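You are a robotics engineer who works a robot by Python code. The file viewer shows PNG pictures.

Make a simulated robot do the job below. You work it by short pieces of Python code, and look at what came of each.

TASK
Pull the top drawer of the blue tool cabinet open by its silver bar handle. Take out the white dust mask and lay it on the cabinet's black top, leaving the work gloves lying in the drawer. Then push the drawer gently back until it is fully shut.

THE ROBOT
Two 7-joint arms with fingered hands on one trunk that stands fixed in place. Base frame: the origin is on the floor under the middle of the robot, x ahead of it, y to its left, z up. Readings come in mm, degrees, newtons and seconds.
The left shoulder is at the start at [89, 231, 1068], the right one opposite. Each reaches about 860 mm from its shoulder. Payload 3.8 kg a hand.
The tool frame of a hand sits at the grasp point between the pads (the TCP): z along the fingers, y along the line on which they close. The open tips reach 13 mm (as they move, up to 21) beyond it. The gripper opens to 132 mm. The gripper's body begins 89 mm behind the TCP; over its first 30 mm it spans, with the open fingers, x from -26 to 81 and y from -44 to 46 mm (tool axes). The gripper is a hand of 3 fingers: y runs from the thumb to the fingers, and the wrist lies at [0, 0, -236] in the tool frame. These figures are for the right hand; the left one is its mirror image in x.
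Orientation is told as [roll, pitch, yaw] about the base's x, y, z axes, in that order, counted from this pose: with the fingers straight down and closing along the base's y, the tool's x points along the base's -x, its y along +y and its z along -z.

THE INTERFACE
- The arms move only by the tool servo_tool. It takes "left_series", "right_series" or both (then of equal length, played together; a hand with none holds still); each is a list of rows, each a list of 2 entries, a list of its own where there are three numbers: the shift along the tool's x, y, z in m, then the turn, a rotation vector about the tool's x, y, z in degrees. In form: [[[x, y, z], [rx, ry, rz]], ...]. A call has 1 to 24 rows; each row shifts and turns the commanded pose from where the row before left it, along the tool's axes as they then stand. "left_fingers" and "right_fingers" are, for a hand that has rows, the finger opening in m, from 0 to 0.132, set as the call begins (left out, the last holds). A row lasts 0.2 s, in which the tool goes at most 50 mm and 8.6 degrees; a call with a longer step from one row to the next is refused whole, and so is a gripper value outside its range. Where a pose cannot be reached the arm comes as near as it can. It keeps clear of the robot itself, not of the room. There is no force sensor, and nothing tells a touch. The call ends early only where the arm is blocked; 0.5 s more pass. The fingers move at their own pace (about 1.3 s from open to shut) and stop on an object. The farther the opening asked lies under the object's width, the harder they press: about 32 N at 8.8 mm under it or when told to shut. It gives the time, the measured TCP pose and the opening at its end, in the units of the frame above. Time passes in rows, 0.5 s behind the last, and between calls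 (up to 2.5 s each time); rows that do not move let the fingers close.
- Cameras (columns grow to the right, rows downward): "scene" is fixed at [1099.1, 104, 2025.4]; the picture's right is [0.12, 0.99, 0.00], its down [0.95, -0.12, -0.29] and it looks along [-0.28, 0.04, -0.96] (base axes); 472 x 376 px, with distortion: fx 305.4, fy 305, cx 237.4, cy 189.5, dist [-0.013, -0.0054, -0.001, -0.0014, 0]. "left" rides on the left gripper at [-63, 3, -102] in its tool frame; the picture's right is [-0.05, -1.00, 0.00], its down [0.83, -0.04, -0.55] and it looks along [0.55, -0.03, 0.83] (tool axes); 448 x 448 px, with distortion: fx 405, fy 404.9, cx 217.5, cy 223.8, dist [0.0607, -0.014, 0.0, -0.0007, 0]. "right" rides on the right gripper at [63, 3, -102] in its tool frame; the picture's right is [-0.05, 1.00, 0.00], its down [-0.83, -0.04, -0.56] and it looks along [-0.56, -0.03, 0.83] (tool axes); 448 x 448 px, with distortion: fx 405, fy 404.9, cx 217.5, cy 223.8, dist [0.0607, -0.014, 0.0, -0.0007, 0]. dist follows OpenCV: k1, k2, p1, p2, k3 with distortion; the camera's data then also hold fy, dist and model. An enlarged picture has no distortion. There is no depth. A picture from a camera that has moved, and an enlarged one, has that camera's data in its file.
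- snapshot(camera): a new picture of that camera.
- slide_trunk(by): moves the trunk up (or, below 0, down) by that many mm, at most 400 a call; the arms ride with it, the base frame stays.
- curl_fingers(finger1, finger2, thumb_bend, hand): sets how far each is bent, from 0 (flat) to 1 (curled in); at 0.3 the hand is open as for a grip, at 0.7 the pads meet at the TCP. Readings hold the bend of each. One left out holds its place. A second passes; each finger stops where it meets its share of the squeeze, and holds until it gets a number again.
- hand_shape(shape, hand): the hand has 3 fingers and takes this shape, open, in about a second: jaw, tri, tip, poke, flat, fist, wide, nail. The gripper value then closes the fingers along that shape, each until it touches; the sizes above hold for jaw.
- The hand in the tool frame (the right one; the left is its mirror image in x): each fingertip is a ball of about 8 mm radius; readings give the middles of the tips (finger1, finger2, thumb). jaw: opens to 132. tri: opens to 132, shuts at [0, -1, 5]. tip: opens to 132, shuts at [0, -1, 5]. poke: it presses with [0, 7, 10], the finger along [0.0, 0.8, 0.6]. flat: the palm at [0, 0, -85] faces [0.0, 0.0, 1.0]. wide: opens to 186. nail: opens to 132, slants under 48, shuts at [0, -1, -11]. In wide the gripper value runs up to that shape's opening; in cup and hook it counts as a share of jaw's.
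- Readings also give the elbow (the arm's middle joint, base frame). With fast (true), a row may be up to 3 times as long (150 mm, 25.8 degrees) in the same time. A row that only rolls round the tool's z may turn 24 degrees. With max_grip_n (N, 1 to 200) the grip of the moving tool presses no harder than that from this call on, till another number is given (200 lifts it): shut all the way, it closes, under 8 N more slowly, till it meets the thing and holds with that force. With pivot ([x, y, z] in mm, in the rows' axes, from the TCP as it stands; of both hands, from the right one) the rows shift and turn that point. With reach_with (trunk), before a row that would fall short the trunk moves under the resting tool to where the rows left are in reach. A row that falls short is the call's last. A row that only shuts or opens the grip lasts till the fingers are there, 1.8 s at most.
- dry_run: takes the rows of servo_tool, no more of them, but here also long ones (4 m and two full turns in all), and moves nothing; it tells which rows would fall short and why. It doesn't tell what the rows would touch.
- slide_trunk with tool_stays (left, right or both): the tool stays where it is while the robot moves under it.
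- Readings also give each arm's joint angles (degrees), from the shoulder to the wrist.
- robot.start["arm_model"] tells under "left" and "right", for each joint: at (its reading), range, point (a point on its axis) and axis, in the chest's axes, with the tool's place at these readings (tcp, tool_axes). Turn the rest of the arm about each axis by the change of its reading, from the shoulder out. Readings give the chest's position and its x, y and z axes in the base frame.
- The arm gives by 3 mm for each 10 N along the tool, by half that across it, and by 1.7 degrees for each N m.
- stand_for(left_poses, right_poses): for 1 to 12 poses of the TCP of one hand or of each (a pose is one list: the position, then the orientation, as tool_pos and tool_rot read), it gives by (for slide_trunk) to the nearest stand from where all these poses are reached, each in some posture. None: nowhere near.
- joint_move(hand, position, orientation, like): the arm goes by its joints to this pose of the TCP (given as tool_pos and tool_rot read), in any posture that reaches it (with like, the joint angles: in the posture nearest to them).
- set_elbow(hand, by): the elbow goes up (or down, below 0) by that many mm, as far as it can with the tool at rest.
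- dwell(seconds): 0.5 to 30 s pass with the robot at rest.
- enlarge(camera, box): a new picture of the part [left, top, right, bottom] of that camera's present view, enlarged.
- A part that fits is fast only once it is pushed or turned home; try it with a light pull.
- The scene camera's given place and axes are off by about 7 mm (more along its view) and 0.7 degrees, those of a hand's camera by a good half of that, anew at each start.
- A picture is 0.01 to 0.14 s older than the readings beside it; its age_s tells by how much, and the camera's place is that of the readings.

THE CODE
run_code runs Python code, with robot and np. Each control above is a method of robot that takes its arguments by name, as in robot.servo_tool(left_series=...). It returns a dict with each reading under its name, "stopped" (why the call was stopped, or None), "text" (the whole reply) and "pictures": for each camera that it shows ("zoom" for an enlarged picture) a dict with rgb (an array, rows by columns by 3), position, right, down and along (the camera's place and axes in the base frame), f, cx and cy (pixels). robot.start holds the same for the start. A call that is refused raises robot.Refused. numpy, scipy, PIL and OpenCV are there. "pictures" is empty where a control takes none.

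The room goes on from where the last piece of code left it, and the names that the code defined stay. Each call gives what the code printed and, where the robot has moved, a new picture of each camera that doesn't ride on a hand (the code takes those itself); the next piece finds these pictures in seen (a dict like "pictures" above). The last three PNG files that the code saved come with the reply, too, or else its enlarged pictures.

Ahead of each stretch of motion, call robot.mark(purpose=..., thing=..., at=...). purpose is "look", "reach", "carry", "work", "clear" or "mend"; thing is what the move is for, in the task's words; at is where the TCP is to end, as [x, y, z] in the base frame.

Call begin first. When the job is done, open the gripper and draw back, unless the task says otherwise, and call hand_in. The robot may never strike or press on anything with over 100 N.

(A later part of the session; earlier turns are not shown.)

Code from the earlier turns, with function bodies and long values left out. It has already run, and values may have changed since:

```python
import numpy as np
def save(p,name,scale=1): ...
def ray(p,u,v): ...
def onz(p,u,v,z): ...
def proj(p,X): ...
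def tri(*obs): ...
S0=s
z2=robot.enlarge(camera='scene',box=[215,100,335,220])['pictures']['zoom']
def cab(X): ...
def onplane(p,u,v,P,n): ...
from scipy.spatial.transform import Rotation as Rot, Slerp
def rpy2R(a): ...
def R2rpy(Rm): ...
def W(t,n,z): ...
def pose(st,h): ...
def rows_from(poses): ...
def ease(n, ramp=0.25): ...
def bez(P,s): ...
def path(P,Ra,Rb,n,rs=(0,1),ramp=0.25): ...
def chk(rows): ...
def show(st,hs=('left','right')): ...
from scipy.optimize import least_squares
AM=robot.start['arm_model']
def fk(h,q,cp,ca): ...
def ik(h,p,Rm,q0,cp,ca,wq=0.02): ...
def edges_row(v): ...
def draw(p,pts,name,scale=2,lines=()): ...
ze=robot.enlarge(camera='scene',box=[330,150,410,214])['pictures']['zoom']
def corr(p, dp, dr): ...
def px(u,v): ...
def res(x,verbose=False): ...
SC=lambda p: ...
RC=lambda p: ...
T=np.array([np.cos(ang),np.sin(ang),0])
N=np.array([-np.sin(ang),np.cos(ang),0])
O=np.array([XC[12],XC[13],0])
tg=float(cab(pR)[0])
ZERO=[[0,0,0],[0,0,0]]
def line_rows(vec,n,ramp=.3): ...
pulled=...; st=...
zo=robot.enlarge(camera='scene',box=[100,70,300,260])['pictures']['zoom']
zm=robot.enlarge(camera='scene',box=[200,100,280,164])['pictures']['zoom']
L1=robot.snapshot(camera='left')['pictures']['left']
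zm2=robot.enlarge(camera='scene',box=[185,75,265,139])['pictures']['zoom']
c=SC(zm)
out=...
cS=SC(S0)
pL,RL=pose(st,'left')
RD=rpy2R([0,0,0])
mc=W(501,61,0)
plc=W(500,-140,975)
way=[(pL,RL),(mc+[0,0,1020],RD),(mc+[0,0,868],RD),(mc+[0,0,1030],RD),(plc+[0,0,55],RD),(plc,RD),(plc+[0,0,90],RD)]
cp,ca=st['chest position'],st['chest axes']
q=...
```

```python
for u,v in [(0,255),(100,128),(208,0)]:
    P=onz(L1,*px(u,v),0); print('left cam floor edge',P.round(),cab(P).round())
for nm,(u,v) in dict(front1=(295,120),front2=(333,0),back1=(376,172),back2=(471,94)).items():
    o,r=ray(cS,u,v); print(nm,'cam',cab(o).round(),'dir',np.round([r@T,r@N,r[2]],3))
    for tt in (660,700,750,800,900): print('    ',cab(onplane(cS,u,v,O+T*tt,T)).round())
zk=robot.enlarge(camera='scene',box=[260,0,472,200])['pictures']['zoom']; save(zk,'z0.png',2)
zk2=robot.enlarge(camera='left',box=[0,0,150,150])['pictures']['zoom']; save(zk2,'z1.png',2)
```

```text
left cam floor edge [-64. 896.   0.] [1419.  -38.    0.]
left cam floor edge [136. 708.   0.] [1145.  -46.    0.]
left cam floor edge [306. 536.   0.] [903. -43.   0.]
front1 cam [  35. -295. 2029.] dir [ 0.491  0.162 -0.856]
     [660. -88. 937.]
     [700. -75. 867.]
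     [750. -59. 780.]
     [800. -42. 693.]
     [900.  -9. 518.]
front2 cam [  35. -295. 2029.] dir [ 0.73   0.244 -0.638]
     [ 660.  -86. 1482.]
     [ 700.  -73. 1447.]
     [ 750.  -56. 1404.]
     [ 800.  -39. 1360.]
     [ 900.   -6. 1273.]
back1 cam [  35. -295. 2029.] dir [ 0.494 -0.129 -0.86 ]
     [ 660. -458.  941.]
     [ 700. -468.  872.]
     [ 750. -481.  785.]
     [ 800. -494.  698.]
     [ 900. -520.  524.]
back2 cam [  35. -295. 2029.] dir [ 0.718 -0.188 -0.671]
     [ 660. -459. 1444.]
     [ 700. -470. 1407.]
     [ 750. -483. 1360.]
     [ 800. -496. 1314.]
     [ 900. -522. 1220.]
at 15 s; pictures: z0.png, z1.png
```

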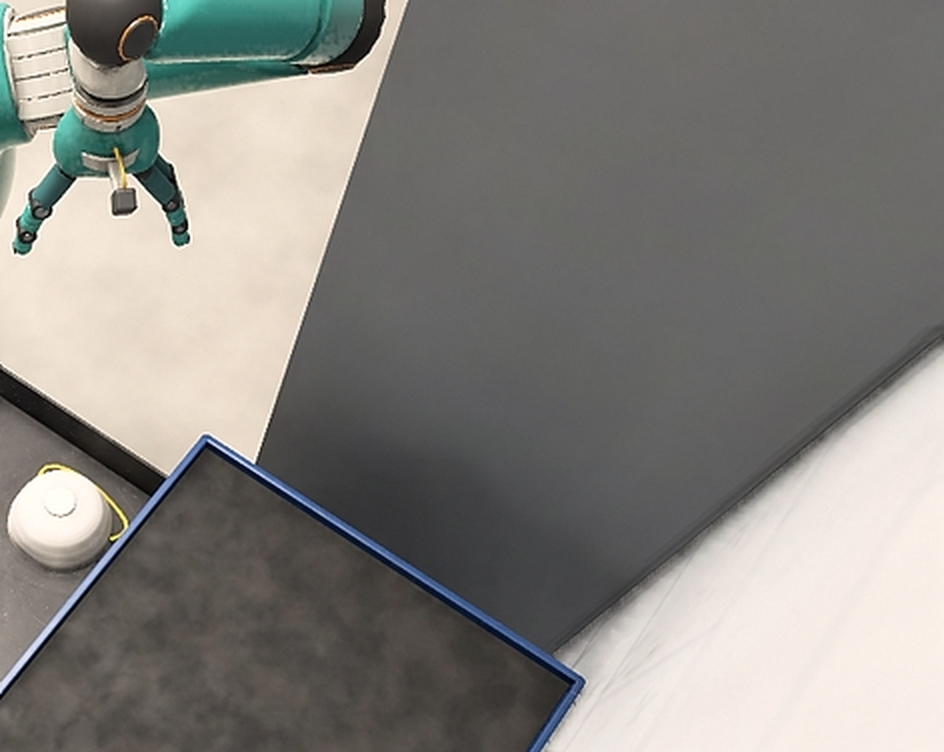

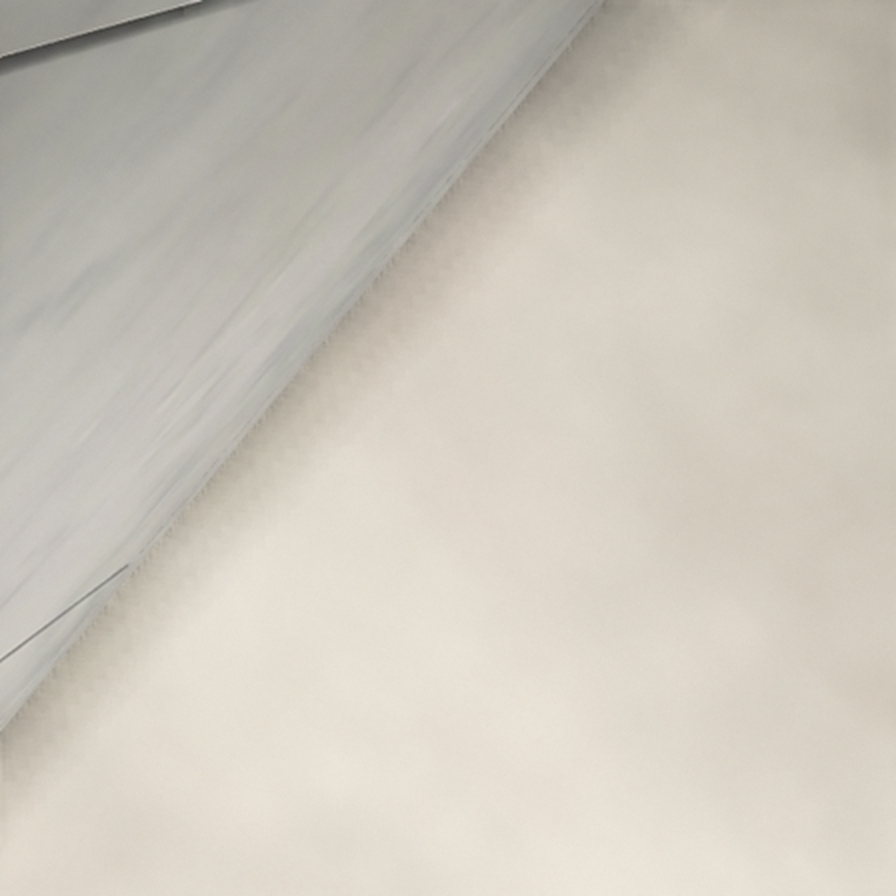

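```python
def clear(pts):
    # least distance of upper arm / forearm axis to the locker (t>=775, n<=-36)
    P=np.concatenate([np.linspace(pts[1],pts[3],15),np.linspace(pts[3],pts[5],15)])
    C=np.array([cab(p) for p in P]); dt=np.maximum(775-C[:,0],0); dn=np.maximum(C[:,1]+36,0)
    return np.hypot(dt,dn).min()
def sim(h,q,poses,every=1,pr=True):
    q=np.array(q,float); mn=1e9
    for i,(p,Rm) in enumerate(poses):
        q,e=ik(h,p,Rm,q,cp,ca); pts=fk(h,q,cp,ca)[2]; mn=min(mn,clear(pts))
        if pr and (i%every==0 or i==len(poses)-1): print(cab(p).round(),q.round(),round(e,1),'elbow',pts[3].round(),cab(pts[3])[:2].round(),'clear',round(clear(pts)))
    return q,mn
q0=np.array(st['left_joint angles'])
print('now',clear(fk('left',q0,cp,ca)[2]))
def full(Rg,plc,Rp=None):
    Rp=Rg if Rp is None else Rp
    a=path([pL,mc+[0,0,1080],mc+[0,0,945]],RL,Rg,12)
    b=path([mc+[0,0,945],mc+[0,0,868]],Rg,Rg,4)
    c_=path([mc+[0,0,868],mc+[0,0,1060],mc+[0,0,1060],plc+[0,0,70],plc],Rg,Rp,16)
    return a+b[1:]+c_[1:]
for yaw in (0,-45,45):
    print('yaw',yaw); sim('left',q0,full(rpy2R([0,0,yaw]),W(430,-130,975)),every=4)
# swivel range at the start and at the grasp
def swivel(h,p,Rm,q,zs):
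    rg=np.array(AM[h]['range'])
    for ze_ in zs:
        def f(qq):
            pp,RR,pts=fk(h,qq,cp,ca)
            return np.r_[pp-p,Rot.from_matrix(RR.T@Rm).as_rotvec(degrees=True)*4,(pts[3][2]-ze_)*.2]
        r=least_squares(f,np.clip(q,rg[:,0]+.01,rg[:,1]-.01),bounds=(rg[:,0],rg[:,1])); q=r.x; pts=fk(h,q,cp,ca)[2]
        print(ze_,q.round(),round(np.linalg.norm(r.fun[:6]),1),pts[3].round(),round(clear(pts)))
print('start');swivel('left',pL,RL,q0,[1236,1260,1280,1300,1330])
qg,_=sim('left',q0,full(RD,plc)[:17],pr=False)
print('grasp');swivel('left',mc+[0,0,868],RD,qg,[1050,1100,1150,1200,1230,1260,1290])
```

```text
now 89.18024150501992
yaw 0
[ 648.  123. 1142.] [158.  85. -80. 107. -48. 115. -25.] 0.0 elbow [ 239.  466. 1235.] [901.  54.] clear 90
[ 582.   95. 1105.] [151.  78. -83. 101. -55. 109. -30.] 0.0 elbow [ 278.  440. 1231.] [855.  45.] clear 81
[ 516.   67. 1024.] [142.  71. -87.  96. -64.  98. -33.] 0.0 elbow [ 320.  415. 1206.] [808.  33.] clear 69
[501.  61. 945.] [135.  70. -90. 100. -69.  89. -32.] 0.0 elbow [ 335.  415. 1177.] [798.  22.] clear 58
[501.  61. 868.] [128.  69. -93. 104. -75.  80. -30.] 0.0 elbow [ 344.  419. 1148.] [793.  13.] clear 49
[501.  60. 940.] [134.  70. -90. 100. -70.  88. -32.] 0.0 elbow [ 336.  416. 1175.] [797.  22.] clear 58
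[ 485.   18. 1035.] [141.  65. -88.  80. -66. 101. -44.] 0.0 elbow [ 339.  389. 1204.] [775.  38.] clear 74
[ 447.  -85. 1024.] [137.  51. -91.  42. -72. 103. -69.] 0.0 elbow [ 381.  320. 1182.] [698.  57.] clear 121
[ 430. -130.  975.] [131.  37. -92.  11. -75. 102. -87.] 4.0 elbow [ 407.  249. 1139.] [629.  89.] clear 192
yaw -45
[ 648.  123. 1142.] [158.  85. -80. 107. -48. 115. -25.] 0.0 elbow [ 239.  466. 1235.] [901.  54.] clear 90
[ 582.   95. 1105.] [150.  78. -81. 101. -56. 109. -43.] 0.0 elbow [ 280.  440. 1228.] [854.  43.] clear 79
[ 516.   67. 1024.] [139.  71. -83.  96. -65. 100. -64.] 0.0 elbow [ 324.  416. 1197.] [806.  30.] clear 66
[501.  61. 945.] [131.  70. -84. 100. -71.  91. -77.] 0.0 elbow [ 339.  418. 1165.] [796.  18.] clear 54
[501.  61. 868.] [124.  69. -88. 104. -77.  83. -75.] 0.0 elbow [ 346.  422. 1135.] [794.   9.] clear 45
[501.  60. 940.] [130.  70. -85. 100. -71.  91. -77.] 0.0 elbow [ 339.  418. 1163.] [796.  17.] clear 53
[ 485.   18. 1035.] [138.  65. -83.  80. -69. 103. -88.] 0.0 elbow [ 344.  390. 1193.] [773.  34.] clear 70
[ 447.  -85. 1024.] [ 135.   51.  -86.   42.  -75.  105. -114.] 0.0 elbow [ 383.  321. 1176.] [697.  55.] clear 120
[ 430. -130.  975.] [ 131.   37.  -89.   11.  -78.  102. -132.] 4.0 elbow [ 407.  249. 1139.] [629.  89.] clear 192
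yaw 45
[ 648.  123. 1142.] [158.  85. -80. 107. -48. 115. -25.] 0.0 elbow [ 239.  466. 1235.] [901.  54.] clear 90
[ 582.   95. 1105.] [153.  78. -85. 101. -55. 108. -17.] 0.0 elbow [ 275.  439. 1234.] [857.  47.] clear 83
[ 516.   67. 1024.] [145.  71. -91.  96. -62.  96.  -3.] 0.0 elbow [ 315.  413. 1214.] [810.  38.] clear 74
[501.  61. 945.] [139.  70. -96. 100. -67.  86.  11.] 0.0 elbow [ 331.  412. 1190.] [798.  27.] clear 63
[501.  61. 868.] [132.  69. -99. 104. -73.  77.  14.] 0.0 elbow [ 342.  414. 1162.] [791.  18.] clear 54
[501.  60. 940.] [138.  70. -96. 100. -68.  86.  11.] 0.0 elbow [ 332.  412. 1188.] [798.  27.] clear 63
[ 485.   18. 1035.] [144.  65. -93.  80. -64.  98.   0.] 0.0 elbow [ 335.  386. 1214.] [777.  43.] clear 79
[ 447.  -85. 1024.] [139.  51. -95.  42. -68. 102. -25.] 0.0 elbow [ 379.  319. 1188.] [698.  60.] clear 123
[ 430. -130.  975.] [131.  37. -94.  11. -72. 102. -42.] 4.1 elbow [ 407.  249. 1139.] [629.  89.] clear 192
start
1236 [159.  85. -81. 107. -48. 115. -25.] 0.0 [ 238.  466. 1236.] 90
1260 [170.  85. -95. 107. -46. 111. -29.] 0.2 [ 219.  464. 1254.] 105
1280 [170.  85. -95. 107. -46. 111. -29.] 0.8 [ 220.  464. 1254.] 105
1300 [170.  85. -95. 107. -46. 111. -29.] 1.3 [ 220.  463. 1255.] 105
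1330 [170.  85. -96. 106. -46. 111. -29.] 2.2 [ 221.  462. 1255.] 105
grasp
1050 [102.  64. -56. 103. -89. 100. -28.] 0.0 [ 356.  425. 1050.] 36
1100 [114.  68. -74. 104. -82.  90. -28.] 0.0 [ 351.  427. 1100.] 39
1150 [128.  69. -94. 104. -75.  80. -30.] 0.0 [ 344.  418. 1150.] 50
1200 [ 143.   66. -115.  103.  -67.   69.  -34.] 0.0 [ 336.  396. 1200.] 71
1230 [ 152.   63. -127.  103.  -60.   62.  -38.] 0.0 [ 331.  376. 1230.] 89
1260 [ 159.   57. -139.  103.  -51.   55.  -44.] 0.0 [ 325.  346. 1260.] 116
1290 [ 163.   52. -147.  103.  -43.   50.  -49.] 0.3 [ 320.  322. 1278.] 139
at 15 s; pictures: none, as the robot has not moved
```

```python
look=mc+[0,0,955]
def ik_el(h,p,Rm,q,j,val):
    rg=np.array(AM[h]['range'])
    def f(qq):
        pp,RR,pts=fk(h,qq,cp,ca)
        return np.r_[pp-p,Rot.from_matrix(RR.T@Rm).as_rotvec(degrees=True)*4,(qq[j]-val)]
    return least_squares(f,np.clip(q,rg[:,0]+.01,rg[:,1]-.01),bounds=(rg[:,0],rg[:,1])).x
ql=ik_el('left',look,RD,qg,2,-127); print(ql.round(1))
for s_ in np.linspace(0,1,9):
    qq=q0+(ql-q0)*s_; pp,Rm,pts=fk('left',qq,cp,ca)
    tp=[cab(pp+Rm@np.array(t)).round() for t in st['left_fingertips']]
    print(cab(pp).round(),R2rpy(Rm).round(),'elbow',pts[3].round(),round(clear(pts)),tp[0],tp[2])
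plc=W(490,-135,975)
b=path([look,mc+[0,0,868]],RD,RD,4)
c_=path([mc+[0,0,868],mc+[0,0,1060],mc+[0,0,1060],plc+[0,0,70],plc],RD,RD,16)
sim('left',ql,b+c_[1:]+path([plc,plc+[0,0,85]],RD,RD,4)[1:],every=2)
```

```text
[ 161.1   63.7 -127.    98.6  -52.2   72.3  -42.9]
[ 649.  123. 1142.] [-0. -0. -0.] elbow [ 239.  467. 1234.] 89 [ 693.   63. 1137.] [ 596.  177. 1139.]
[ 621.  124. 1123.] [-1.  2. -1.] elbow [ 250.  456. 1239.] 89 [ 664.   63. 1116.] [ 568.  178. 1121.]
[ 595.  123. 1101.] [-2.  3. -1.] elbow [ 260.  445. 1244.] 90 [ 638.   62. 1093.] [ 543.  178. 1101.]
[ 572.  120. 1078.] [-3.  3. -1.] elbow [ 269.  434. 1248.] 92 [ 615.   59. 1069.] [ 520.  174. 1078.]
[ 552.  114. 1054.] [-3.  4. -1.] elbow [ 277.  422. 1252.] 94 [ 595.   54. 1044.] [ 499.  169. 1054.]
[ 534.  105. 1029.] [-3.  3. -1.] elbow [ 285.  410. 1255.] 97 [ 578.   45. 1020.] [ 482.  160. 1029.]
[ 520.   94. 1003.] [-2.  3. -0.] elbow [ 292.  399. 1259.] 100 [564.  34. 995.] [ 467.  148. 1003.]
[509.  79. 979.] [-1.  2. -0.] elbow [ 298.  387. 1262.] 104 [553.  19. 972.] [456. 133. 977.]
[501.  61. 955.] [-0.  0. -0.] elbow [ 304.  375. 1265.] 108 [545.   1. 950.] [448. 115. 952.]
[501.  61. 955.] [ 161.   64. -127.   99.  -52.   72.  -43.] 0.0 elbow [ 304.  375. 1265.] [791.  73.] clear 108
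[501.  61. 912.] [ 157.   63. -128.  101.  -55.   66.  -41.] 0.0 elbow [ 316.  373. 1252.] [781.  65.] clear 101
[501.  61. 868.] [ 153.   62. -130.  103.  -58.   61.  -39.] 0.0 elbow [ 330.  369. 1237.] [769.  59.] clear 95
[501.  61. 890.] [ 156.   62. -129.  102.  -57.   63.  -40.] 0.0 elbow [ 323.  372. 1245.] [776.  62.] clear 98
[501.  60. 939.] [ 160.   64. -128.  100.  -53.   70.  -42.] 0.0 elbow [ 308.  375. 1260.] [788.  70.] clear 105
[501.  53. 994.] [ 163.   64. -126.   94.  -50.   78.  -46.] 0.0 elbow [ 297.  374. 1273.] [795.  78.] clear 112
[ 499.   18. 1034.] [ 163.   63. -125.   83.  -48.   85.  -53.] 0.0 elbow [ 298.  370. 1274.] [791.  80.] clear 111
[ 496.  -36. 1038.] [ 159.   61. -125.   70.  -49.   89.  -62.] 0.0 elbow [ 316.  362. 1260.] [774.  73.] clear 102
[ 493.  -89. 1024.] [ 152.   58. -125.   56.  -49.   91.  -72.] 0.0 elbow [ 340.  351. 1236.] [748.  64.] clear 100
[ 490. -128.  996.] [ 145.   55. -124.   45.  -49.   91.  -79.] 0.0 elbow [ 363.  339. 1207.] [724.  57.] clear 104
[ 490. -135.  975.] [ 143.   55. -124.   45.  -49.   89.  -80.] 0.0 elbow [ 367.  341. 1197.] [723.  52.] clear 102
[ 490. -135. 1018.] [ 145.   52. -124.   37.  -48.   96.  -83.] 0.0 elbow [ 369.  325. 1205.] [709.  62.] clear 117
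[ 490. -135. 1060.] [ 143.   45. -123.   18.  -48.  106.  -90.] 0.0 elbow [ 383.  286. 1196.] [672.  80.] clear 153
at 15 s; pictures: none, as the robot has not moved
```

```python
robot.mark(purpose='reach',thing='white dust mask',at=[float(mc[0]),float(mc[1]),868.0])
st=robot.joint_move(hand='left',position=[float(x) for x in look],orientation=[0,0,0],like=[float(x) for x in ql]); show(st)
L2=robot.snapshot(camera='left')['pictures']['left']; save(L2,'l.png',2)
zm3=robot.enlarge(camera='scene',box=[190,70,300,170])['pictures']['zoom']; save(zm3,'z0.png',2)
```

```text
stopped: None clock 16.4
left [518.4, 180.3, 954.3] [501.7  59.7 954.3] [-0.2, 0.4, 0.1] w 131.8 q [158.2, 65.3, -122.3, 98.3, -54.5, 74.8, -41.6] elbow [306.8, 382.0, 1253.4]
   tips [[-11.4, 73.8, 4.9], [12.4, 73.7, 5.3], [0.2, -75.7, 3.4]] [0.3, 0.3, 0.3]
right [489.4, -139.6, 916.3] [296.9 307.1 916.3] [91.6, 0.0, -45.1] w 14.9 q [23.5, 64.5, -9.9, 136.0, 16.0, -9.3, 42.4] elbow [117.0, -518.1, 878.7]
   tips [[11.7, 16.9, 4.5], [-12.6, 17.5, 3.5], [0.7, -7.4, 1.8]] [0.65, 0.65, 0.69]
chest [46.3, 0.9, 1048.7]
at 16 s; pictures: scene, l.png, z0.png
```

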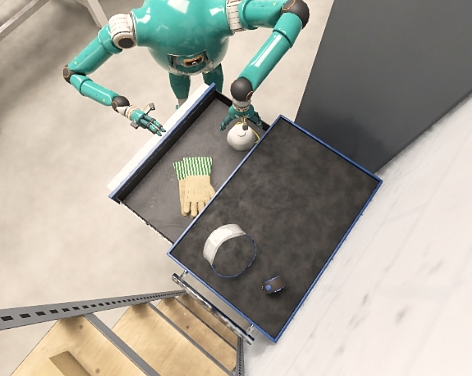

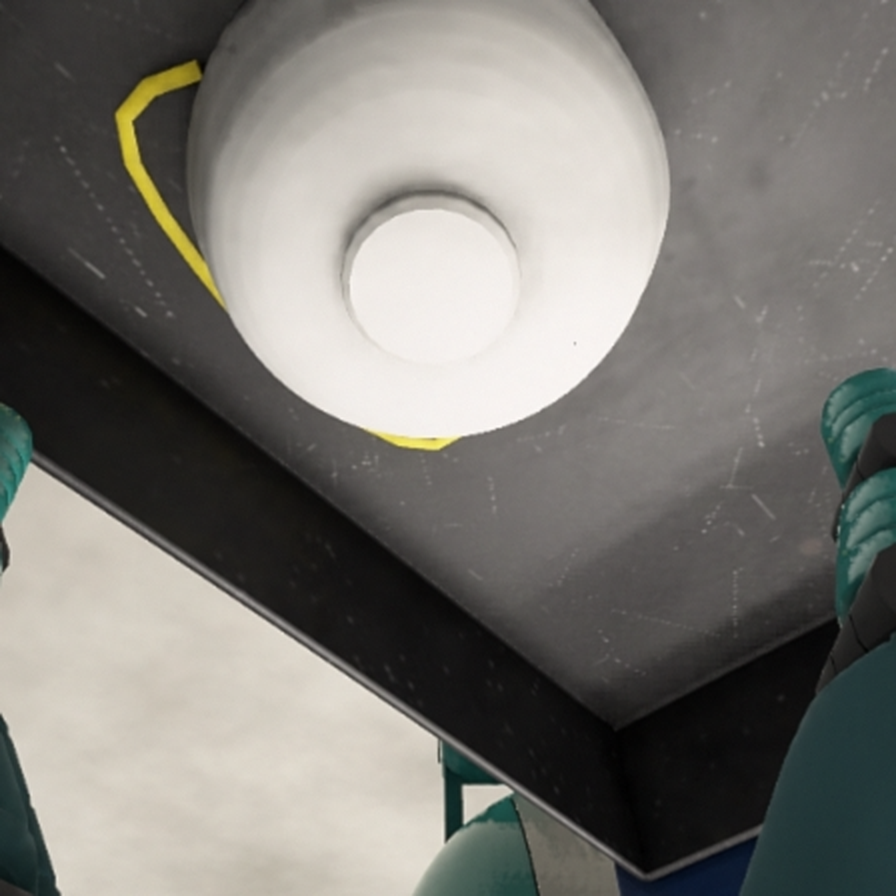

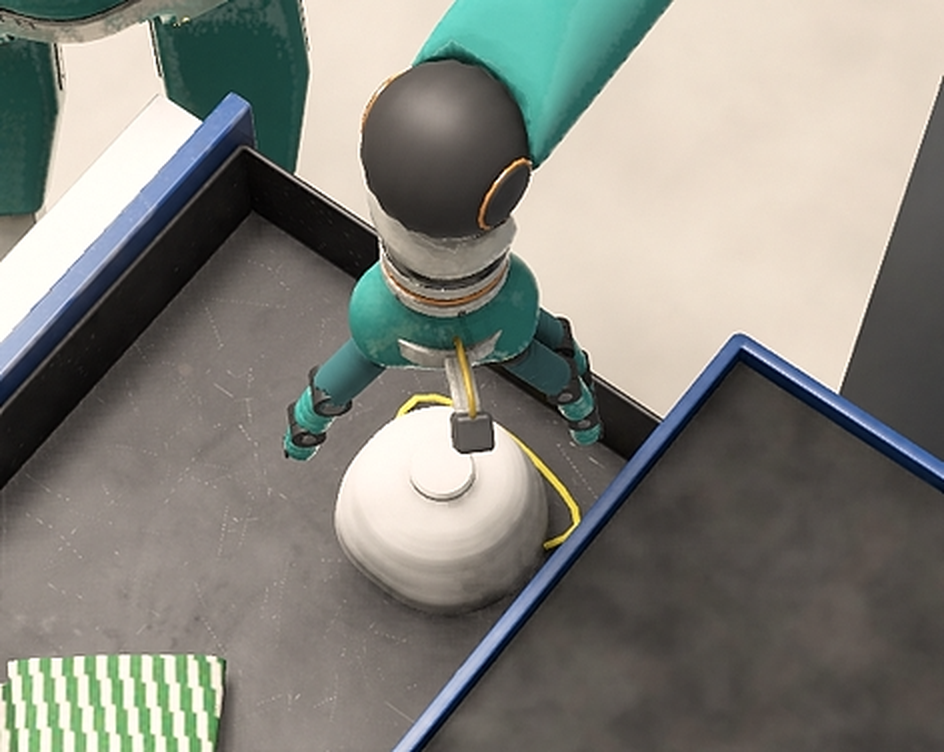

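```python
pL,RL=pose(st,'left')
feat={'floorc':[('s',zm2,366,270),('l',L1,716,226),('l',L2,618,728)],
 'wallc':[('s',zm2,352,171),('l',L1,749,277),('l',L2,646,876)],
 'handle':[('s',zm2,220,88),('l',L1,843,356)],
 'panel':[('s',zm2,333,85),('l',L1,755,342)],
 'valve':[('s',zm,486,378),('l',L2,434,287)],
 'strapend':[('s',zm,648,500),('l',L2,198,71)],
 'strapb':[('s',zm,443,270),('l',L2,437,444)],
 'scr1':[('s',zm,727,372),('l',L2,87,263)],
 'scr2':[('s',zm,146,263),('l',L2,762,507)],
 'spot':[('s',zm,83,227),('l',L2,810,546)]}
keys=list(feat)
X0=np.array([tri(*[((SC(p) if k=='s' else p),*px(u,v)) for k,p,u,v in feat[f]])[0] for f in keys])
def res2(x,verbose=False):
    lc=lambda p:corr(p,x[0:3],x[3:6]); sc=lambda p:corr(SC(p),x[6:9],np.zeros(3)); P=x[10:].reshape(-1,3); r=[]
    for f,Xp in zip(keys,P):
        for k,p,u,v in feat[f]:
            q=sc(p) if k=='s' else lc(p); d=np.linalg.norm(Xp-q['position'])
            r.extend((proj(q,Xp)[0]-px(u,v))*d/q['f']/(0.7 if k=='s' else 0.6))
        if f in('floorc','scr1','scr2','spot'): r.append((Xp[2]-x[9])/.5)
        if f=='handle': r.append((Xp[2]-927)/1.5)
    q=lc(L2); Xt=pL+RL@np.array(st['left_fingertips'][2]); r.extend((proj(q,Xt)[0]-px(868,414))*130/405/2.5)
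    if verbose: print(np.round(r,1))
    r.extend(x[0:3]/2.5); r.extend(x[3:6]/.3); r.extend(x[6:9]/1.2)
    return np.array(r)
s2=least_squares(res2,np.r_[np.zeros(9),852,X0.ravel()]); res2(s2.x,True); XL=s2.x
sd=np.sqrt(np.diag(np.linalg.inv(s2.jac.T@s2.jac)))
print(XL[:10].round(2),'floor sd',sd[9].round(1))
for f,Xp in zip(keys,XL[10:].reshape(-1,3)): print(f,Xp.round(1),cab(Xp).round(1))
LC=lambda p:corr(p,XL[0:3],XL[3:6])
for zz in (XL[9],XL[9]+10,XL[9]+20):
    print(round(zz),[onz(LC(L2),*px(u,v),zz)[:2].round().tolist() for u,v in [(245,2),(205,70),(187,170),(200,250),(232,322),(300,395),(430,438),(550,405),(630,320),(669,190),(650,100),(590,2)]])
```

```text
[-1.2  0.5 -0.3  0.  -0.7  0.1  0.3  0.3  0.   0.3  0.2 -0.1 -0.1  0.4
  0.7  0.2  0.6 -0.   0.7  1.   0.4  1.   0.2  0.2  0.1  0.2 -0.5  0.4
 -0.4  0.2 -0.   0.1 -0.   0.  -0.7 -0.3 -0.5 -0.2 -0.2  0.1 -2.   0.3
 -1.7  0.1  0.8 -0.8  0.7 -0.4 -0.3  0.9  0.6]
[ 2.0500e+00  3.3000e-01 -5.5800e+00 -2.7000e-01  2.3000e-01  2.8000e-01
 -1.6000e-01 -5.3000e-01  8.4000e-01  8.5245e+02] floor sd 1.6
floorc [308.8  91.8 852.6] [588.1 270.2 852.6]
wallc [305.1  92.7 909.7] [591.4 272.1 909.7]
handle [276.8  49.4 927. ] [580.9 322.8 927. ]
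panel [282.5  90.1 928.6] [605.5 289.9 928.6]
valve [526.2 177.1 921.3] [493.9  56.4 921.3]
strapend [548.7 232.1 856.7] [516.7   1.6 856.7]
strapb [443.6 171.7 850.5] [548.7 118.4 850.5]
scr1 [499.4 268.3 852.4] [577.2  10.6 852.4]
scr2 [425.6  63.9 852.5] [485.6 207.7 852.5]
spot [408.5  42.7 852.3] [482.8 234.7 852.3]
852 [[563.0, 221.0], [548.0, 231.0], [525.0, 239.0], [505.0, 238.0], [484.0, 231.0], [461.0, 214.0], [447.0, 174.0], [461.0, 138.0], [489.0, 119.0], [526.0, 116.0], [547.0, 125.0], [566.0, 143.0]]
862 [[564.0, 219.0], [550.0, 229.0], [528.0, 236.0], [508.0, 235.0], [489.0, 229.0], [467.0, 212.0], [454.0, 174.0], [467.0, 140.0], [494.0, 122.0], [529.0, 119.0], [549.0, 128.0], [567.0, 145.0]]
872 [[565.0, 217.0], [552.0, 226.0], [531.0, 233.0], [512.0, 232.0], [494.0, 227.0], [473.0, 211.0], [460.0, 175.0], [473.0, 142.0], [499.0, 125.0], [532.0, 122.0], [551.0, 131.0], [568.0, 147.0]]
at 16 s; pictures: none, as the robot has not moved
```

```python
gm=np.array([520,178.5,869.5])
P4=path([pL,np.r_[gm[:2],925],gm],RL,RD,8,rs=(0,.6),ramp=.4); r4=rows_from(P4); chk(r4)
st=robot.servo_tool(left_series=r4); show(st)
print('locker clearance',clear(fk('left',st['left_joint angles'],st['chest position'],st['chest axes'])[2]))
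L3=robot.snapshot(camera='left')['pictures']['left']; save(L3,'l.png',2)
zm4=robot.enlarge(camera='scene',box=[200,100,280,164])['pictures']['zoom']; save(zm4,'z0.png',2)
```

```text
8 rows; max step 14.9 mm 0.1 deg
stopped: None clock 18.5
left [521.2, 177.5, 869.8] [497.8  59.7 869.8] [0.2, -0.2, 0.1] w 131.8 q [145.2, 65.4, -117.2, 103.0, -65.5, 67.8, -34.9] elbow [336.6, 390.0, 1210.2]
   tips [[-11.4, 73.8, 4.9], [12.4, 73.7, 5.3], [0.2, -75.7, 3.4]] [0.3, 0.3, 0.3]
right [489.2, -139.8, 916.4] [296.9 307.4 916.4] [91.6, 0.0, -45.1] w 14.9 q [23.3, 64.3, -10.1, 135.8, 15.9, -9.1, 42.3] elbow [114.7, -521.1, 881.3]
   tips [[11.7, 16.9, 4.5], [-12.6, 17.5, 3.5], [0.7, -7.4, 1.8]] [0.65, 0.65, 0.69]
chest [47.3, 2.0, 1049.4]
locker clearance 73.56101131202877
at 18 s; pictures: scene, l.png, z0.png
```

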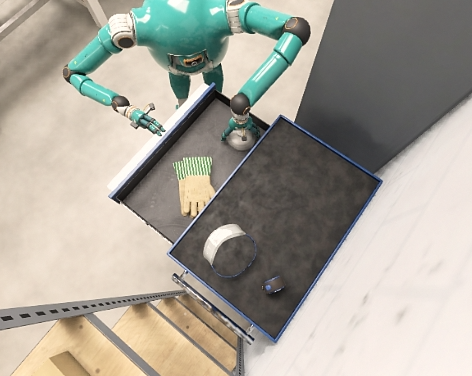

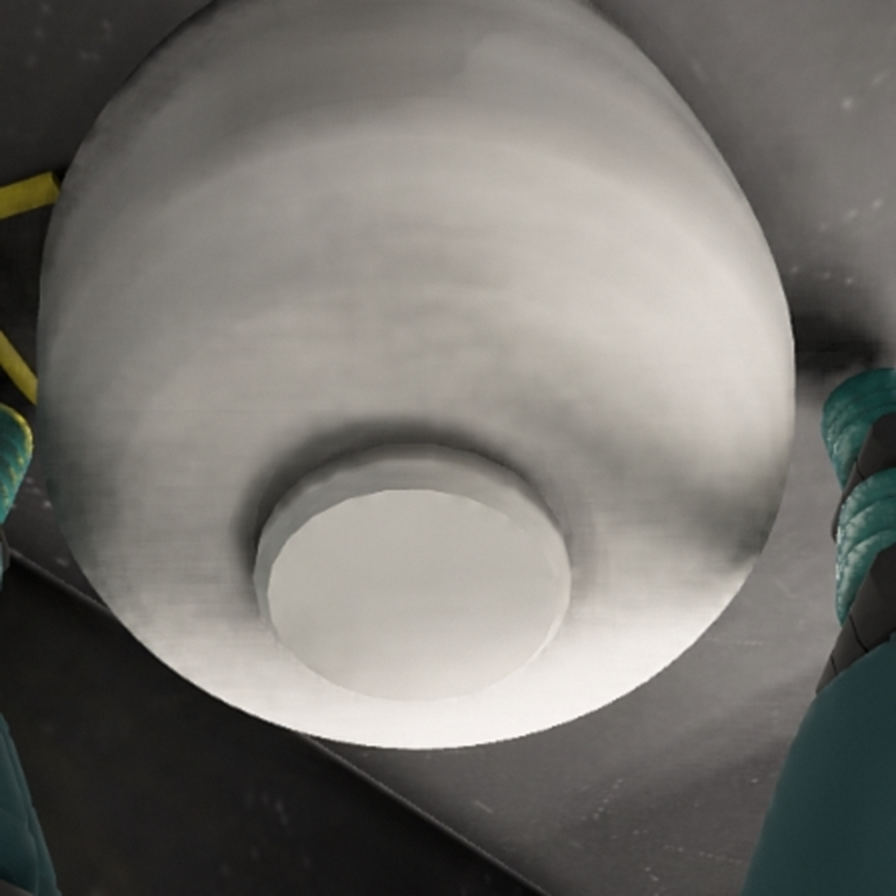

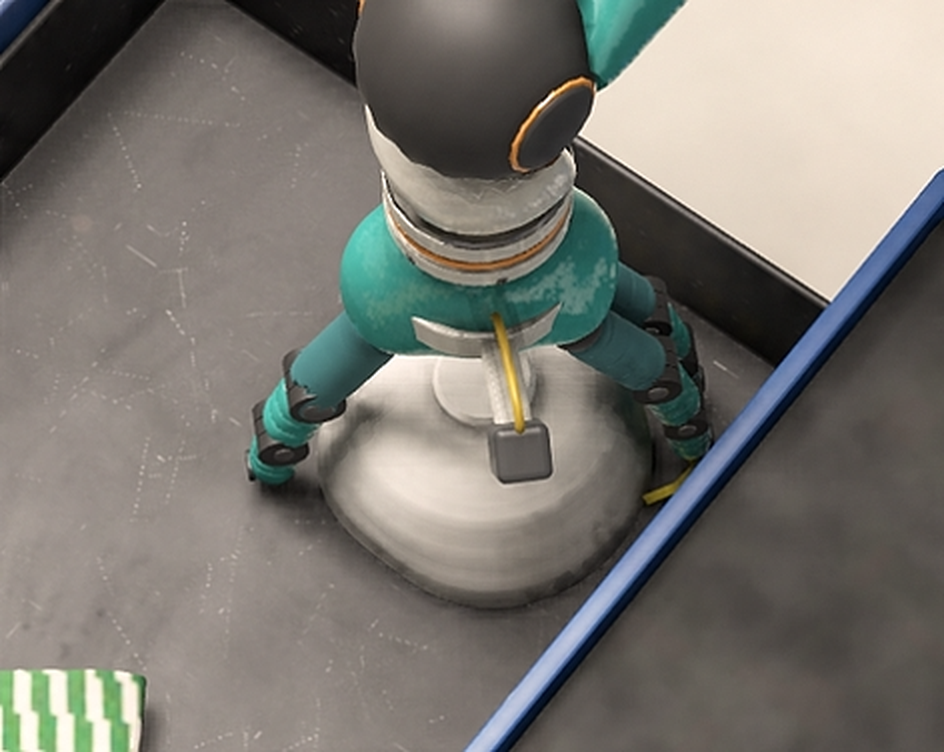

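```python
print('valve',tri((LC(L2),*px(434,287)),(LC(L3),*px(418,595)),(SC(zm),*px(486,378))))
print('strap end',tri((LC(L2),*px(198,71)),(LC(L3),*px(55,186))))
st=robot.servo_tool(left_series=[ZERO],left_fingers=0.0,max_grip_n=8); show(st,['left'])
print('locker clearance',clear(fk('left',st['left_joint angles'],st['chest position'],st['chest axes'])[2]))
L4=robot.snapshot(camera='left')['pictures']['left']; save(L4,'l.png',2)
zm5=robot.enlarge(camera='scene',box=[200,100,280,164])['pictures']['zoom']; save(zm5,'z0.png',2)
```

```text
valve (array([522.06269739, 176.85114541, 911.71832811]), [np.float64(0.1858696596737114), np.float64(0.9405318650736839), np.float64(0.983920941543893)])
strap end (array([547.86453766, 232.82835243, 852.32747337]), [np.float64(0.19932379933167838), np.float64(0.19932379933160113)])
stopped: None clock 20.4
left [521.3, 177.5, 870.0] [497.7  59.6 870. ] [0.2, -0.5, 0.0] w 105.1 q [145.2, 65.4, -117.2, 103.0, -65.5, 67.7, -34.9] elbow [333.8, 390.3, 1207.7]
   tips [[-11.9, 58.7, 5.8], [12.2, 59.0, 5.6], [-0.3, -62.2, 4.7]] [0.39, 0.39, 0.38]
chest [47.3, 1.9, 1049.4]
locker clearance 73.63197228089663
at 20 s; pictures: scene, l.png, z0.png
```

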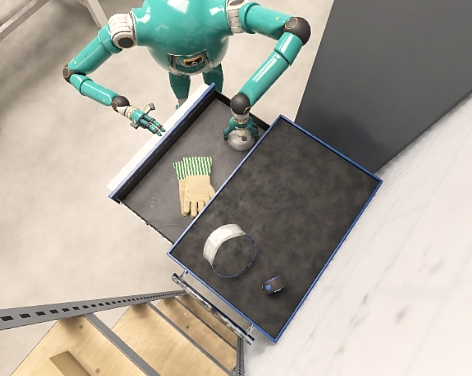

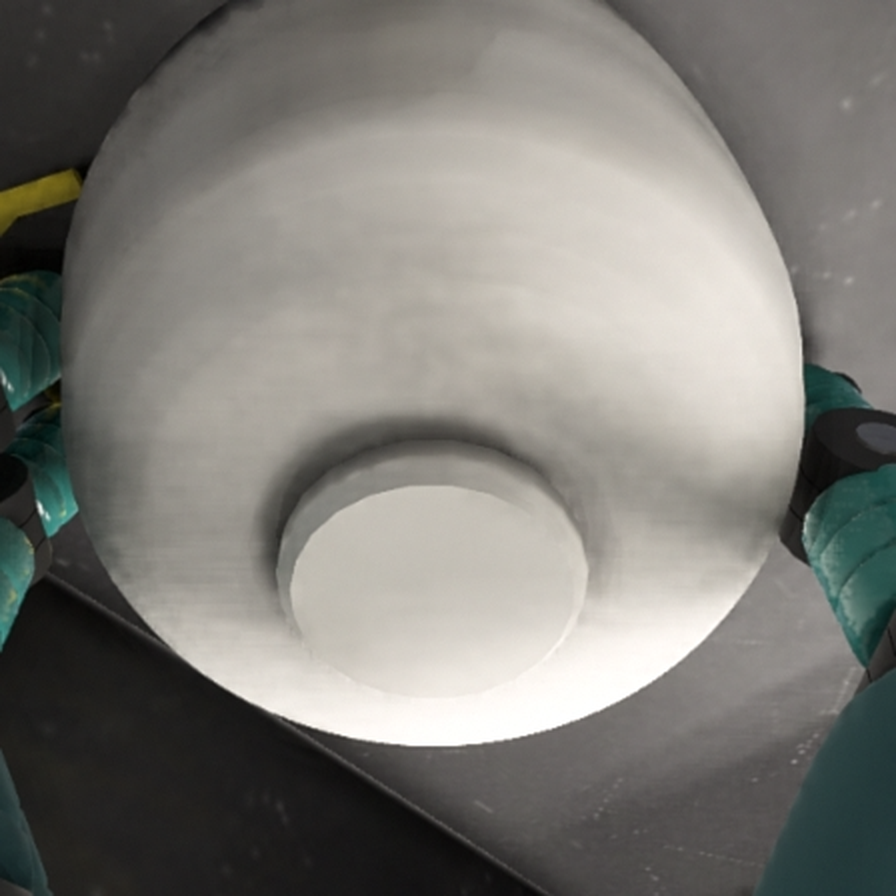

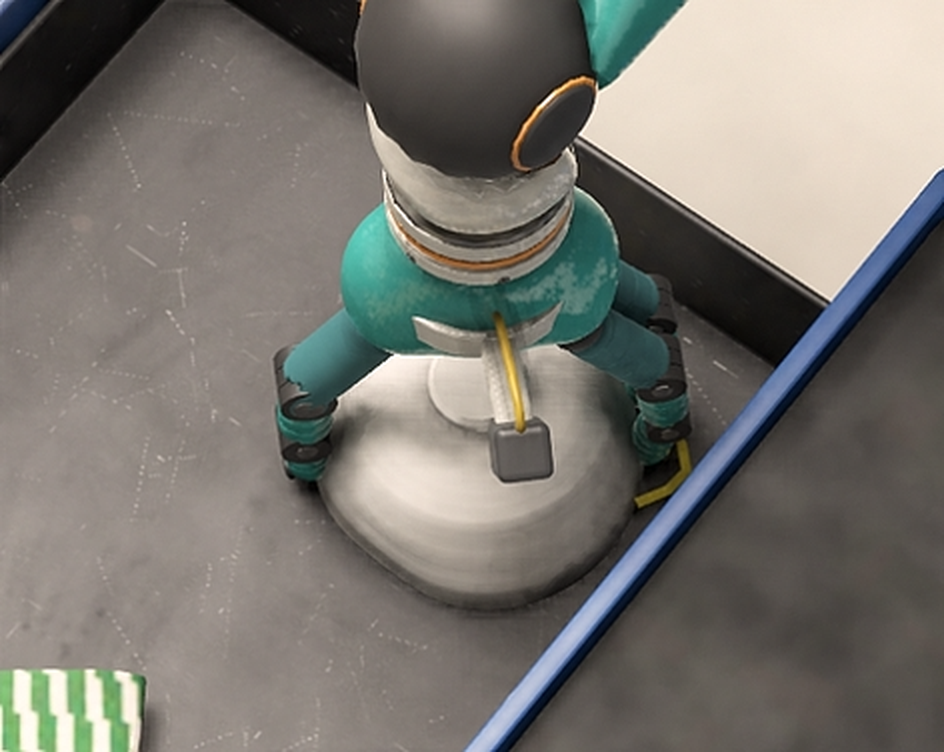

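```python
pL,RL=pose(st,'left')
plc=W(490,-135,958+17.5+1.0)
robot.mark(purpose='carry',thing='white dust mask',at=[float(x) for x in plc])
r5=line_rows([0,0,-150],11,ramp=.45); chk(r5)
st=robot.servo_tool(left_series=r5); show(st,['left'])
print('locker clearance',clear(fk('left',st['left_joint angles'],st['chest position'],st['chest axes'])[2]))
L5=robot.snapshot(camera='left')['pictures']['left']; save(L5,'l.png',2)
zm6=robot.enlarge(camera='scene',box=[195,70,295,170])['pictures']['zoom']; save(zm6,'z0.png',2)
R5=robot.snapshot(camera='right')['pictures']['right']
```

```text
11 rows; max step 20.2 mm 0.0 deg
stopped: None clock 23.1
left [517.6, 177.3, 1020.9] [ 500.2   62.4 1020.9] [0.2, -0.5, 0.0] w 87.0 q [153.0, 67.6, -104.5, 92.8, -58.2, 90.1, -38.8] elbow [309.7, 393.3, 1241.7]
   tips [[-11.8, 50.4, 4.4], [12.0, 50.9, 4.8], [0.2, -54.0, 3.5]] [0.44, 0.44, 0.43]
chest [47.4, 1.9, 1049.0]
locker clearance 88.90792203020195
at 23 s; pictures: scene, l.png, z0.png
```

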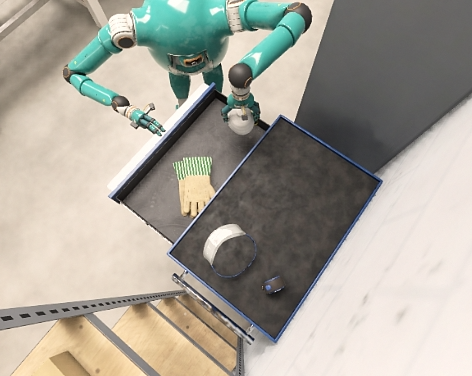

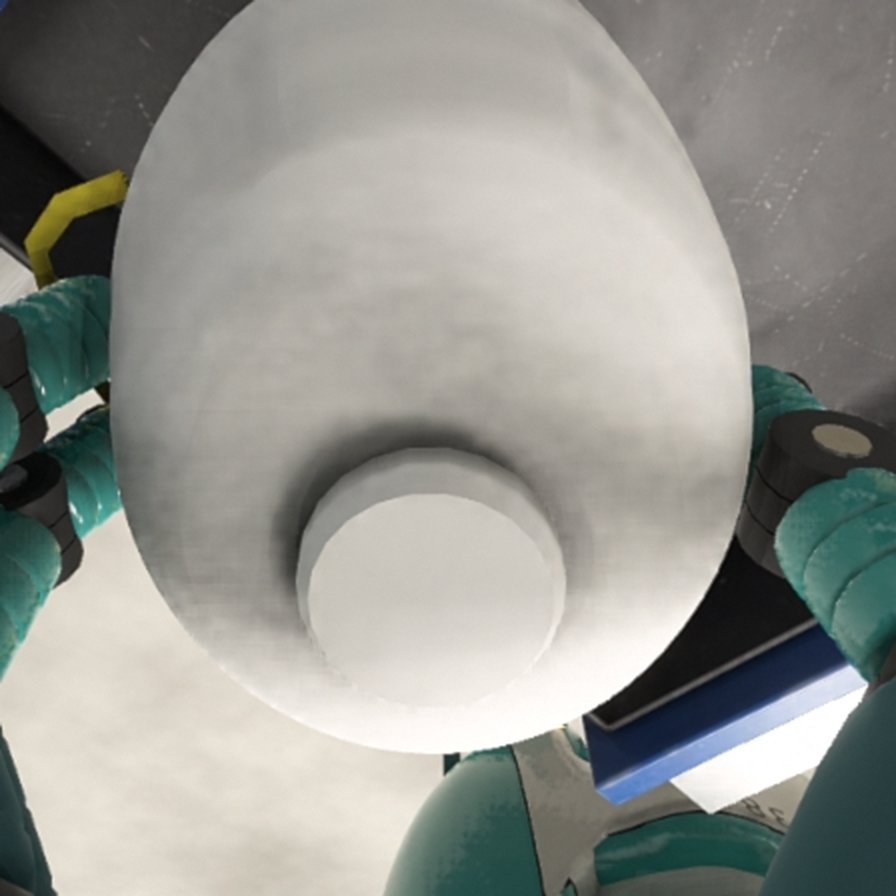

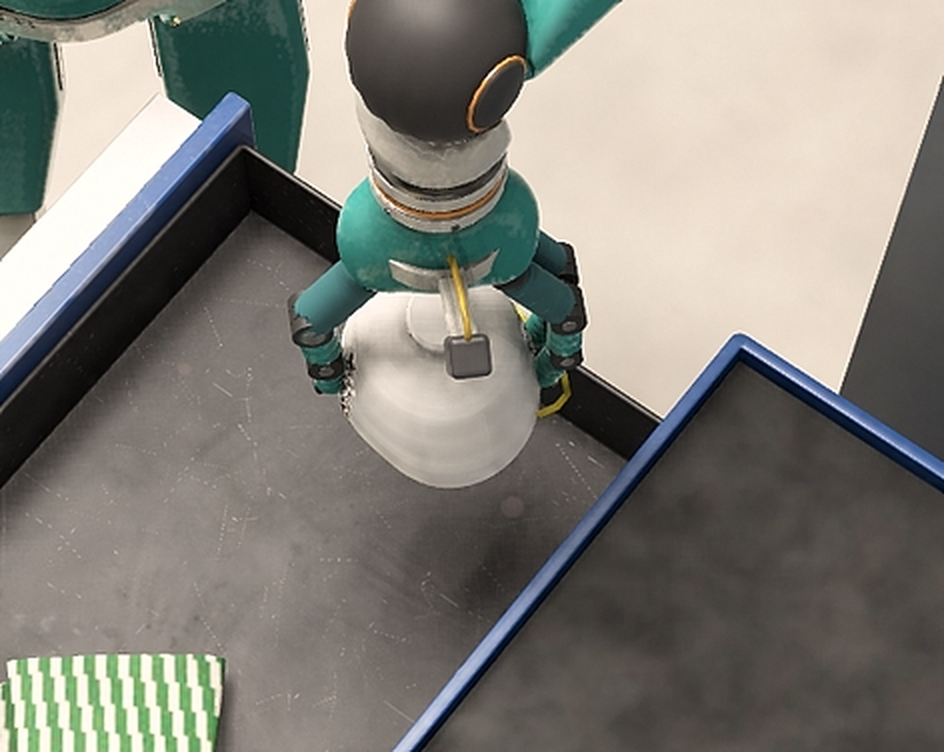

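```python
sn=robot.snapshot(camera='left'); print(sn['text']); print({k:v for k,v in sn.items() if k not in('pictures','text')})
L6=sn['pictures']['left']; save(L6,'l.png',2)
def wid(p):
    g_=p['rgb'].astype(float).mean(2); return g_[200,40:70].round(), g_[200,360:390].round()
print(wid(L5)); print(wid(L6))
pL,RL=pose(st,'left'); cp,ca=st['chest position'],st['chest axes']
P6=path([pL,W(495,-60,1030),plc+[0,0,60],plc],RL,RD,14,ramp=.35); r6=rows_from(P6); chk(r6)
sim('left',st['left_joint angles'],P6)
print(robot.dry_run(left_series=r6)['text'])
```

```text
taken
{'stopped': None, 'taken': ''}
(array([205., 208., 207., 206., 208., 208., 210., 210., 210., 212., 203.,
       132.,  51.,  15.,  36., 103., 111., 113., 114., 114., 116., 119.,
       120., 121., 123., 124., 126., 127., 131., 131.]), array([211., 211., 208., 208., 208., 207., 205., 203., 204., 203., 203.,
       203., 199., 195., 190., 179., 113.,  57.,  52.,  57.,  55.,  54.,
        50.,  49.,  50.,  50.,  45.,  47.,  45.,  48.]))
(array([199., 199., 201., 200., 201., 202., 203., 204., 204., 204., 196.,
       127.,  48.,  14.,  34.,  99., 108., 109., 110., 110., 114., 114.,
       115., 117., 119., 121., 123., 126., 126., 127.]), array([205., 204., 203., 201., 200., 199., 199., 198., 198., 197., 197.,
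       197., 193., 188., 185., 174., 109.,  54.,  49.,  57.,  54.,  52.,
        49.,  48.,  47.,  47.,  43.,  45.,  43.,  46.]))
14 rows; max step 21.5 mm 0.1 deg
[ 500.   62. 1021.] [ 153.   68. -104.   93.  -58.   90.  -38.] 0.0 elbow [ 312.  395. 1241.] [799.  53.] clear 89
[ 500.   57. 1021.] [ 153.   68. -104.   92.  -58.   90.  -39.] 0.0 elbow [ 312.  395. 1240.] [799.  53.] clear 89
[ 500.   47. 1022.] [ 153.   68. -105.   91.  -59.   91.  -41.] 0.0 elbow [ 313.  395. 1238.] [799.  52.] clear 88
[ 499.   33. 1023.] [ 152.   68. -105.   88.  -59.   91.  -43.] 0.0 elbow [ 315.  395. 1236.] [797.  51.] clear 85
[ 498.   15. 1024.] [ 151.   67. -105.   84.  -59.   92.  -47.] 0.0 elbow [ 318.  394. 1233.] [795.  49.] clear 83
[ 497.   -7. 1026.] [ 150.   67. -105.   80.  -60.   93.  -51.] 0.0 elbow [ 322.  392. 1229.] [790.  48.] clear 80
[ 496.  -28. 1027.] [ 149.   66. -106.   74.  -60.   94.  -55.] 0.0 elbow [ 327.  388. 1225.] [784.  47.] clear 78
[ 495.  -50. 1027.] [ 147.   64. -106.   69.  -61.   95.  -59.] 0.0 elbow [ 333.  383. 1221.] [776.  46.] clear 78
[ 494.  -71. 1026.] [ 146.   63. -106.   63.  -61.   96.  -63.] 0.0 elbow [ 341.  376. 1215.] [766.  46.] clear 79
[ 493.  -92. 1023.] [ 144.   61. -106.   56.  -62.   97.  -68.] 0.0 elbow [ 350.  368. 1209.] [754.  46.] clear 82
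[ 491. -113. 1016.] [ 142.   59. -106.   49.  -62.   97.  -73.] 0.0 elbow [ 359.  358. 1199.] [740.  46.] clear 88
[ 491. -127. 1004.] [ 140.   57. -106.   45.  -62.   97.  -76.] 0.0 elbow [ 367.  352. 1190.] [730.  45.] clear 92
[ 490. -133.  992.] [ 138.   57. -106.   44.  -62.   96.  -77.] 0.0 elbow [ 370.  352. 1183.] [728.  43.] clear 92
[ 490. -135.  982.] [ 138.   57. -106.   45.  -62.   95.  -76.] 0.0 elbow [ 370.  354. 1179.] [729.  41.] clear 89
[ 490. -135.  976.] [ 137.   57. -106.   45.  -62.   94.  -76.] 0.0 elbow [ 370.  356. 1177.] [730.  39.] clear 88
every row is in reach
left fingertips at the last pose, as now bent (base frame): [[678.0, 360.0, 971.0], [654.0, 360.0, 971.0], [665.0, 255.0, 972.0]]
at 23 s; pictures: scene, l.png
```

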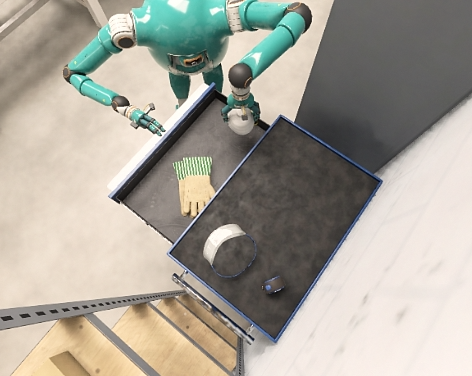

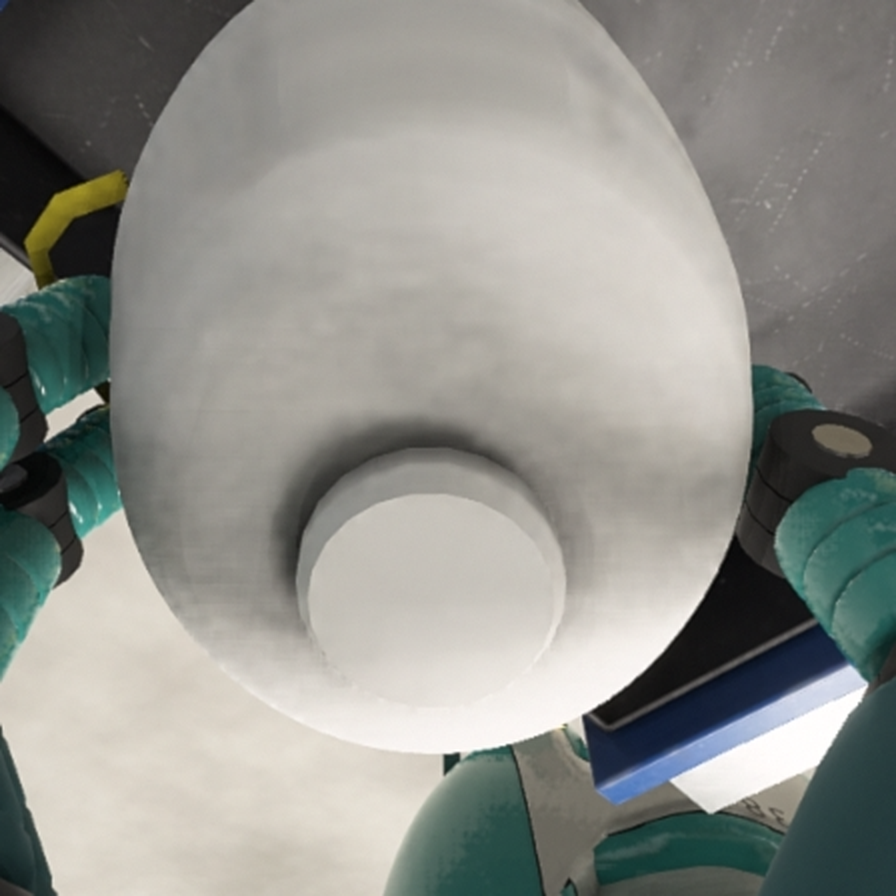

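```python
qn=np.array(st['left_joint angles'])
for tt in (490,470,455):
    plc=W(tt,-132,976.5)
    P6=path([pL,W(tt-10,-20,1035),plc+[0,0,62],plc],RL,RD,12,ramp=.35)
    P7=path([plc,plc+[0,0,50],W(tt,-60,1085)],RD,RD,8)
    print(tt,plc.round())
    for q3 in (-100,-90,-80):
        q=qn.copy(); out=[]
        for p,Rm in P6+P7[1:]:
            q=ik_el('left',p,Rm,q,2,q3); out.append(round(clear(fk('left',q,cp,ca)[2])))
            if p is P6[-1][0]: e4=q[3]
        print('  ',q3,out,'elbow angle at place',round(e4))
```

```text
490 [662. 308. 976.]
   -100 [84, 84, 83, 81, 79, 77, 77, 79, 82, 86, 87, 84, 82, 85, 89, 92, 93, 94, 95, 97, 98] elbow angle at place 47
   -90 [73, 73, 72, 72, 70, 70, 71, 73, 77, 81, 82, 79, 77, 80, 85, 87, 88, 89, 90, 91, 92] elbow angle at place 47
   -80 [64, 63, 63, 63, 63, 64, 65, 68, 73, 78, 79, 77, 74, 77, 82, 84, 85, 86, 86, 87, 88] elbow angle at place 47
470 [676. 294. 976.]
   -100 [84, 84, 84, 83, 83, 84, 87, 92, 100, 109, 112, 109, 106, 110, 115, 117, 117, 116, 116, 116, 116] elbow angle at place 39
   -90 [73, 73, 73, 73, 74, 76, 80, 86, 95, 105, 108, 106, 103, 107, 112, 114, 114, 112, 111, 111, 111] elbow angle at place 39
   -80 [64, 64, 64, 65, 66, 69, 74, 82, 92, 103, 107, 104, 101, 105, 111, 112, 112, 110, 109, 108, 108] elbow angle at place 39
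455 [687. 283. 976.]
   -100 [84, 84, 84, 85, 86, 89, 95, 104, 116, 132, 140, 136, 132, 138, 145, 146, 143, 139, 136, 134, 134] elbow angle at place 30
   -90 [73, 73, 73, 74, 76, 81, 88, 98, 112, 129, 137, 134, 130, 135, 143, 144, 141, 136, 133, 130, 130] elbow angle at place 30
   -80 [64, 64, 65, 66, 69, 75, 84, 95, 110, 128, 136, 133, 129, 134, 142, 143, 140, 135, 131, 128, 127] elbow angle at place 30
at 23 s; pictures: none, as the robot has not moved
```

```python
plc=W(468,-132,975.3)
P6=path([pL,W(460,-20,1035),plc+[0,0,66],plc],RL,RD,14,ramp=.38); r6=rows_from(P6); chk(r6)
print([cab(p).round().tolist() for p,_ in P6])
robot.mark(purpose='carry',thing='white dust mask',at=[float(x) for x in plc])
st=robot.servo_tool(left_series=r6); show(st)
print('locker clearance',clear(fk('left',st['left_joint angles'],st['chest position'],st['chest axes'])[2]))
L7=robot.snapshot(camera='left')['pictures']['left']; save(L7,'l.png',2)
zm7=robot.enlarge(camera='scene',box=[235,115,335,195])['pictures']['zoom']; save(zm7,'z0.png',2)
```

```text
14 rows; max step 22.3 mm 0.1 deg
[[500.0, 62.0, 1021.0], [498.0, 58.0, 1022.0], [494.0, 49.0, 1023.0], [489.0, 36.0, 1025.0], [484.0, 19.0, 1027.0], [478.0, -2.0, 1029.0], [474.0, -24.0, 1030.0], [471.0, -46.0, 1030.0], [469.0, -68.0, 1028.0], [468.0, -90.0, 1023.0], [467.0, -110.0, 1014.0], [468.0, -124.0, 1002.0], [468.0, -130.0, 990.0], [468.0, -132.0, 981.0], [468.0, -132.0, 975.0]]
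stopped: None clock 26.1
left [679.5, 292.2, 977.1] [ 466.3 -133.2  977.1] [0.1, -0.2, 0.0] w 74.6 q [135.0, 51.4, -103.1, 36.5, -64.1, 96.2, -78.2] elbow [385.2, 323.6, 1165.4]
   tips [[-11.7, 44.7, 4.6], [12.8, 44.7, 4.9], [-0.3, -47.7, 4.2]] [0.48, 0.48, 0.47]
right [489.2, -139.8, 916.4] [296.9 307.4 916.4] [91.7, 0.0, -45.1] w 14.6 q [23.4, 64.4, -10.1, 135.8, 16.0, -9.2, 42.3] elbow [118.2, -523.8, 881.2]
   tips [[11.7, 16.9, 4.5], [-12.6, 17.5, 3.5], [0.7, -7.4, 1.8]] [0.65, 0.65, 0.71]
chest [47.2, 1.9, 1049.1]
locker clearance 113.68817293906058
at 26 s; pictures: scene, l.png, z0.png
```

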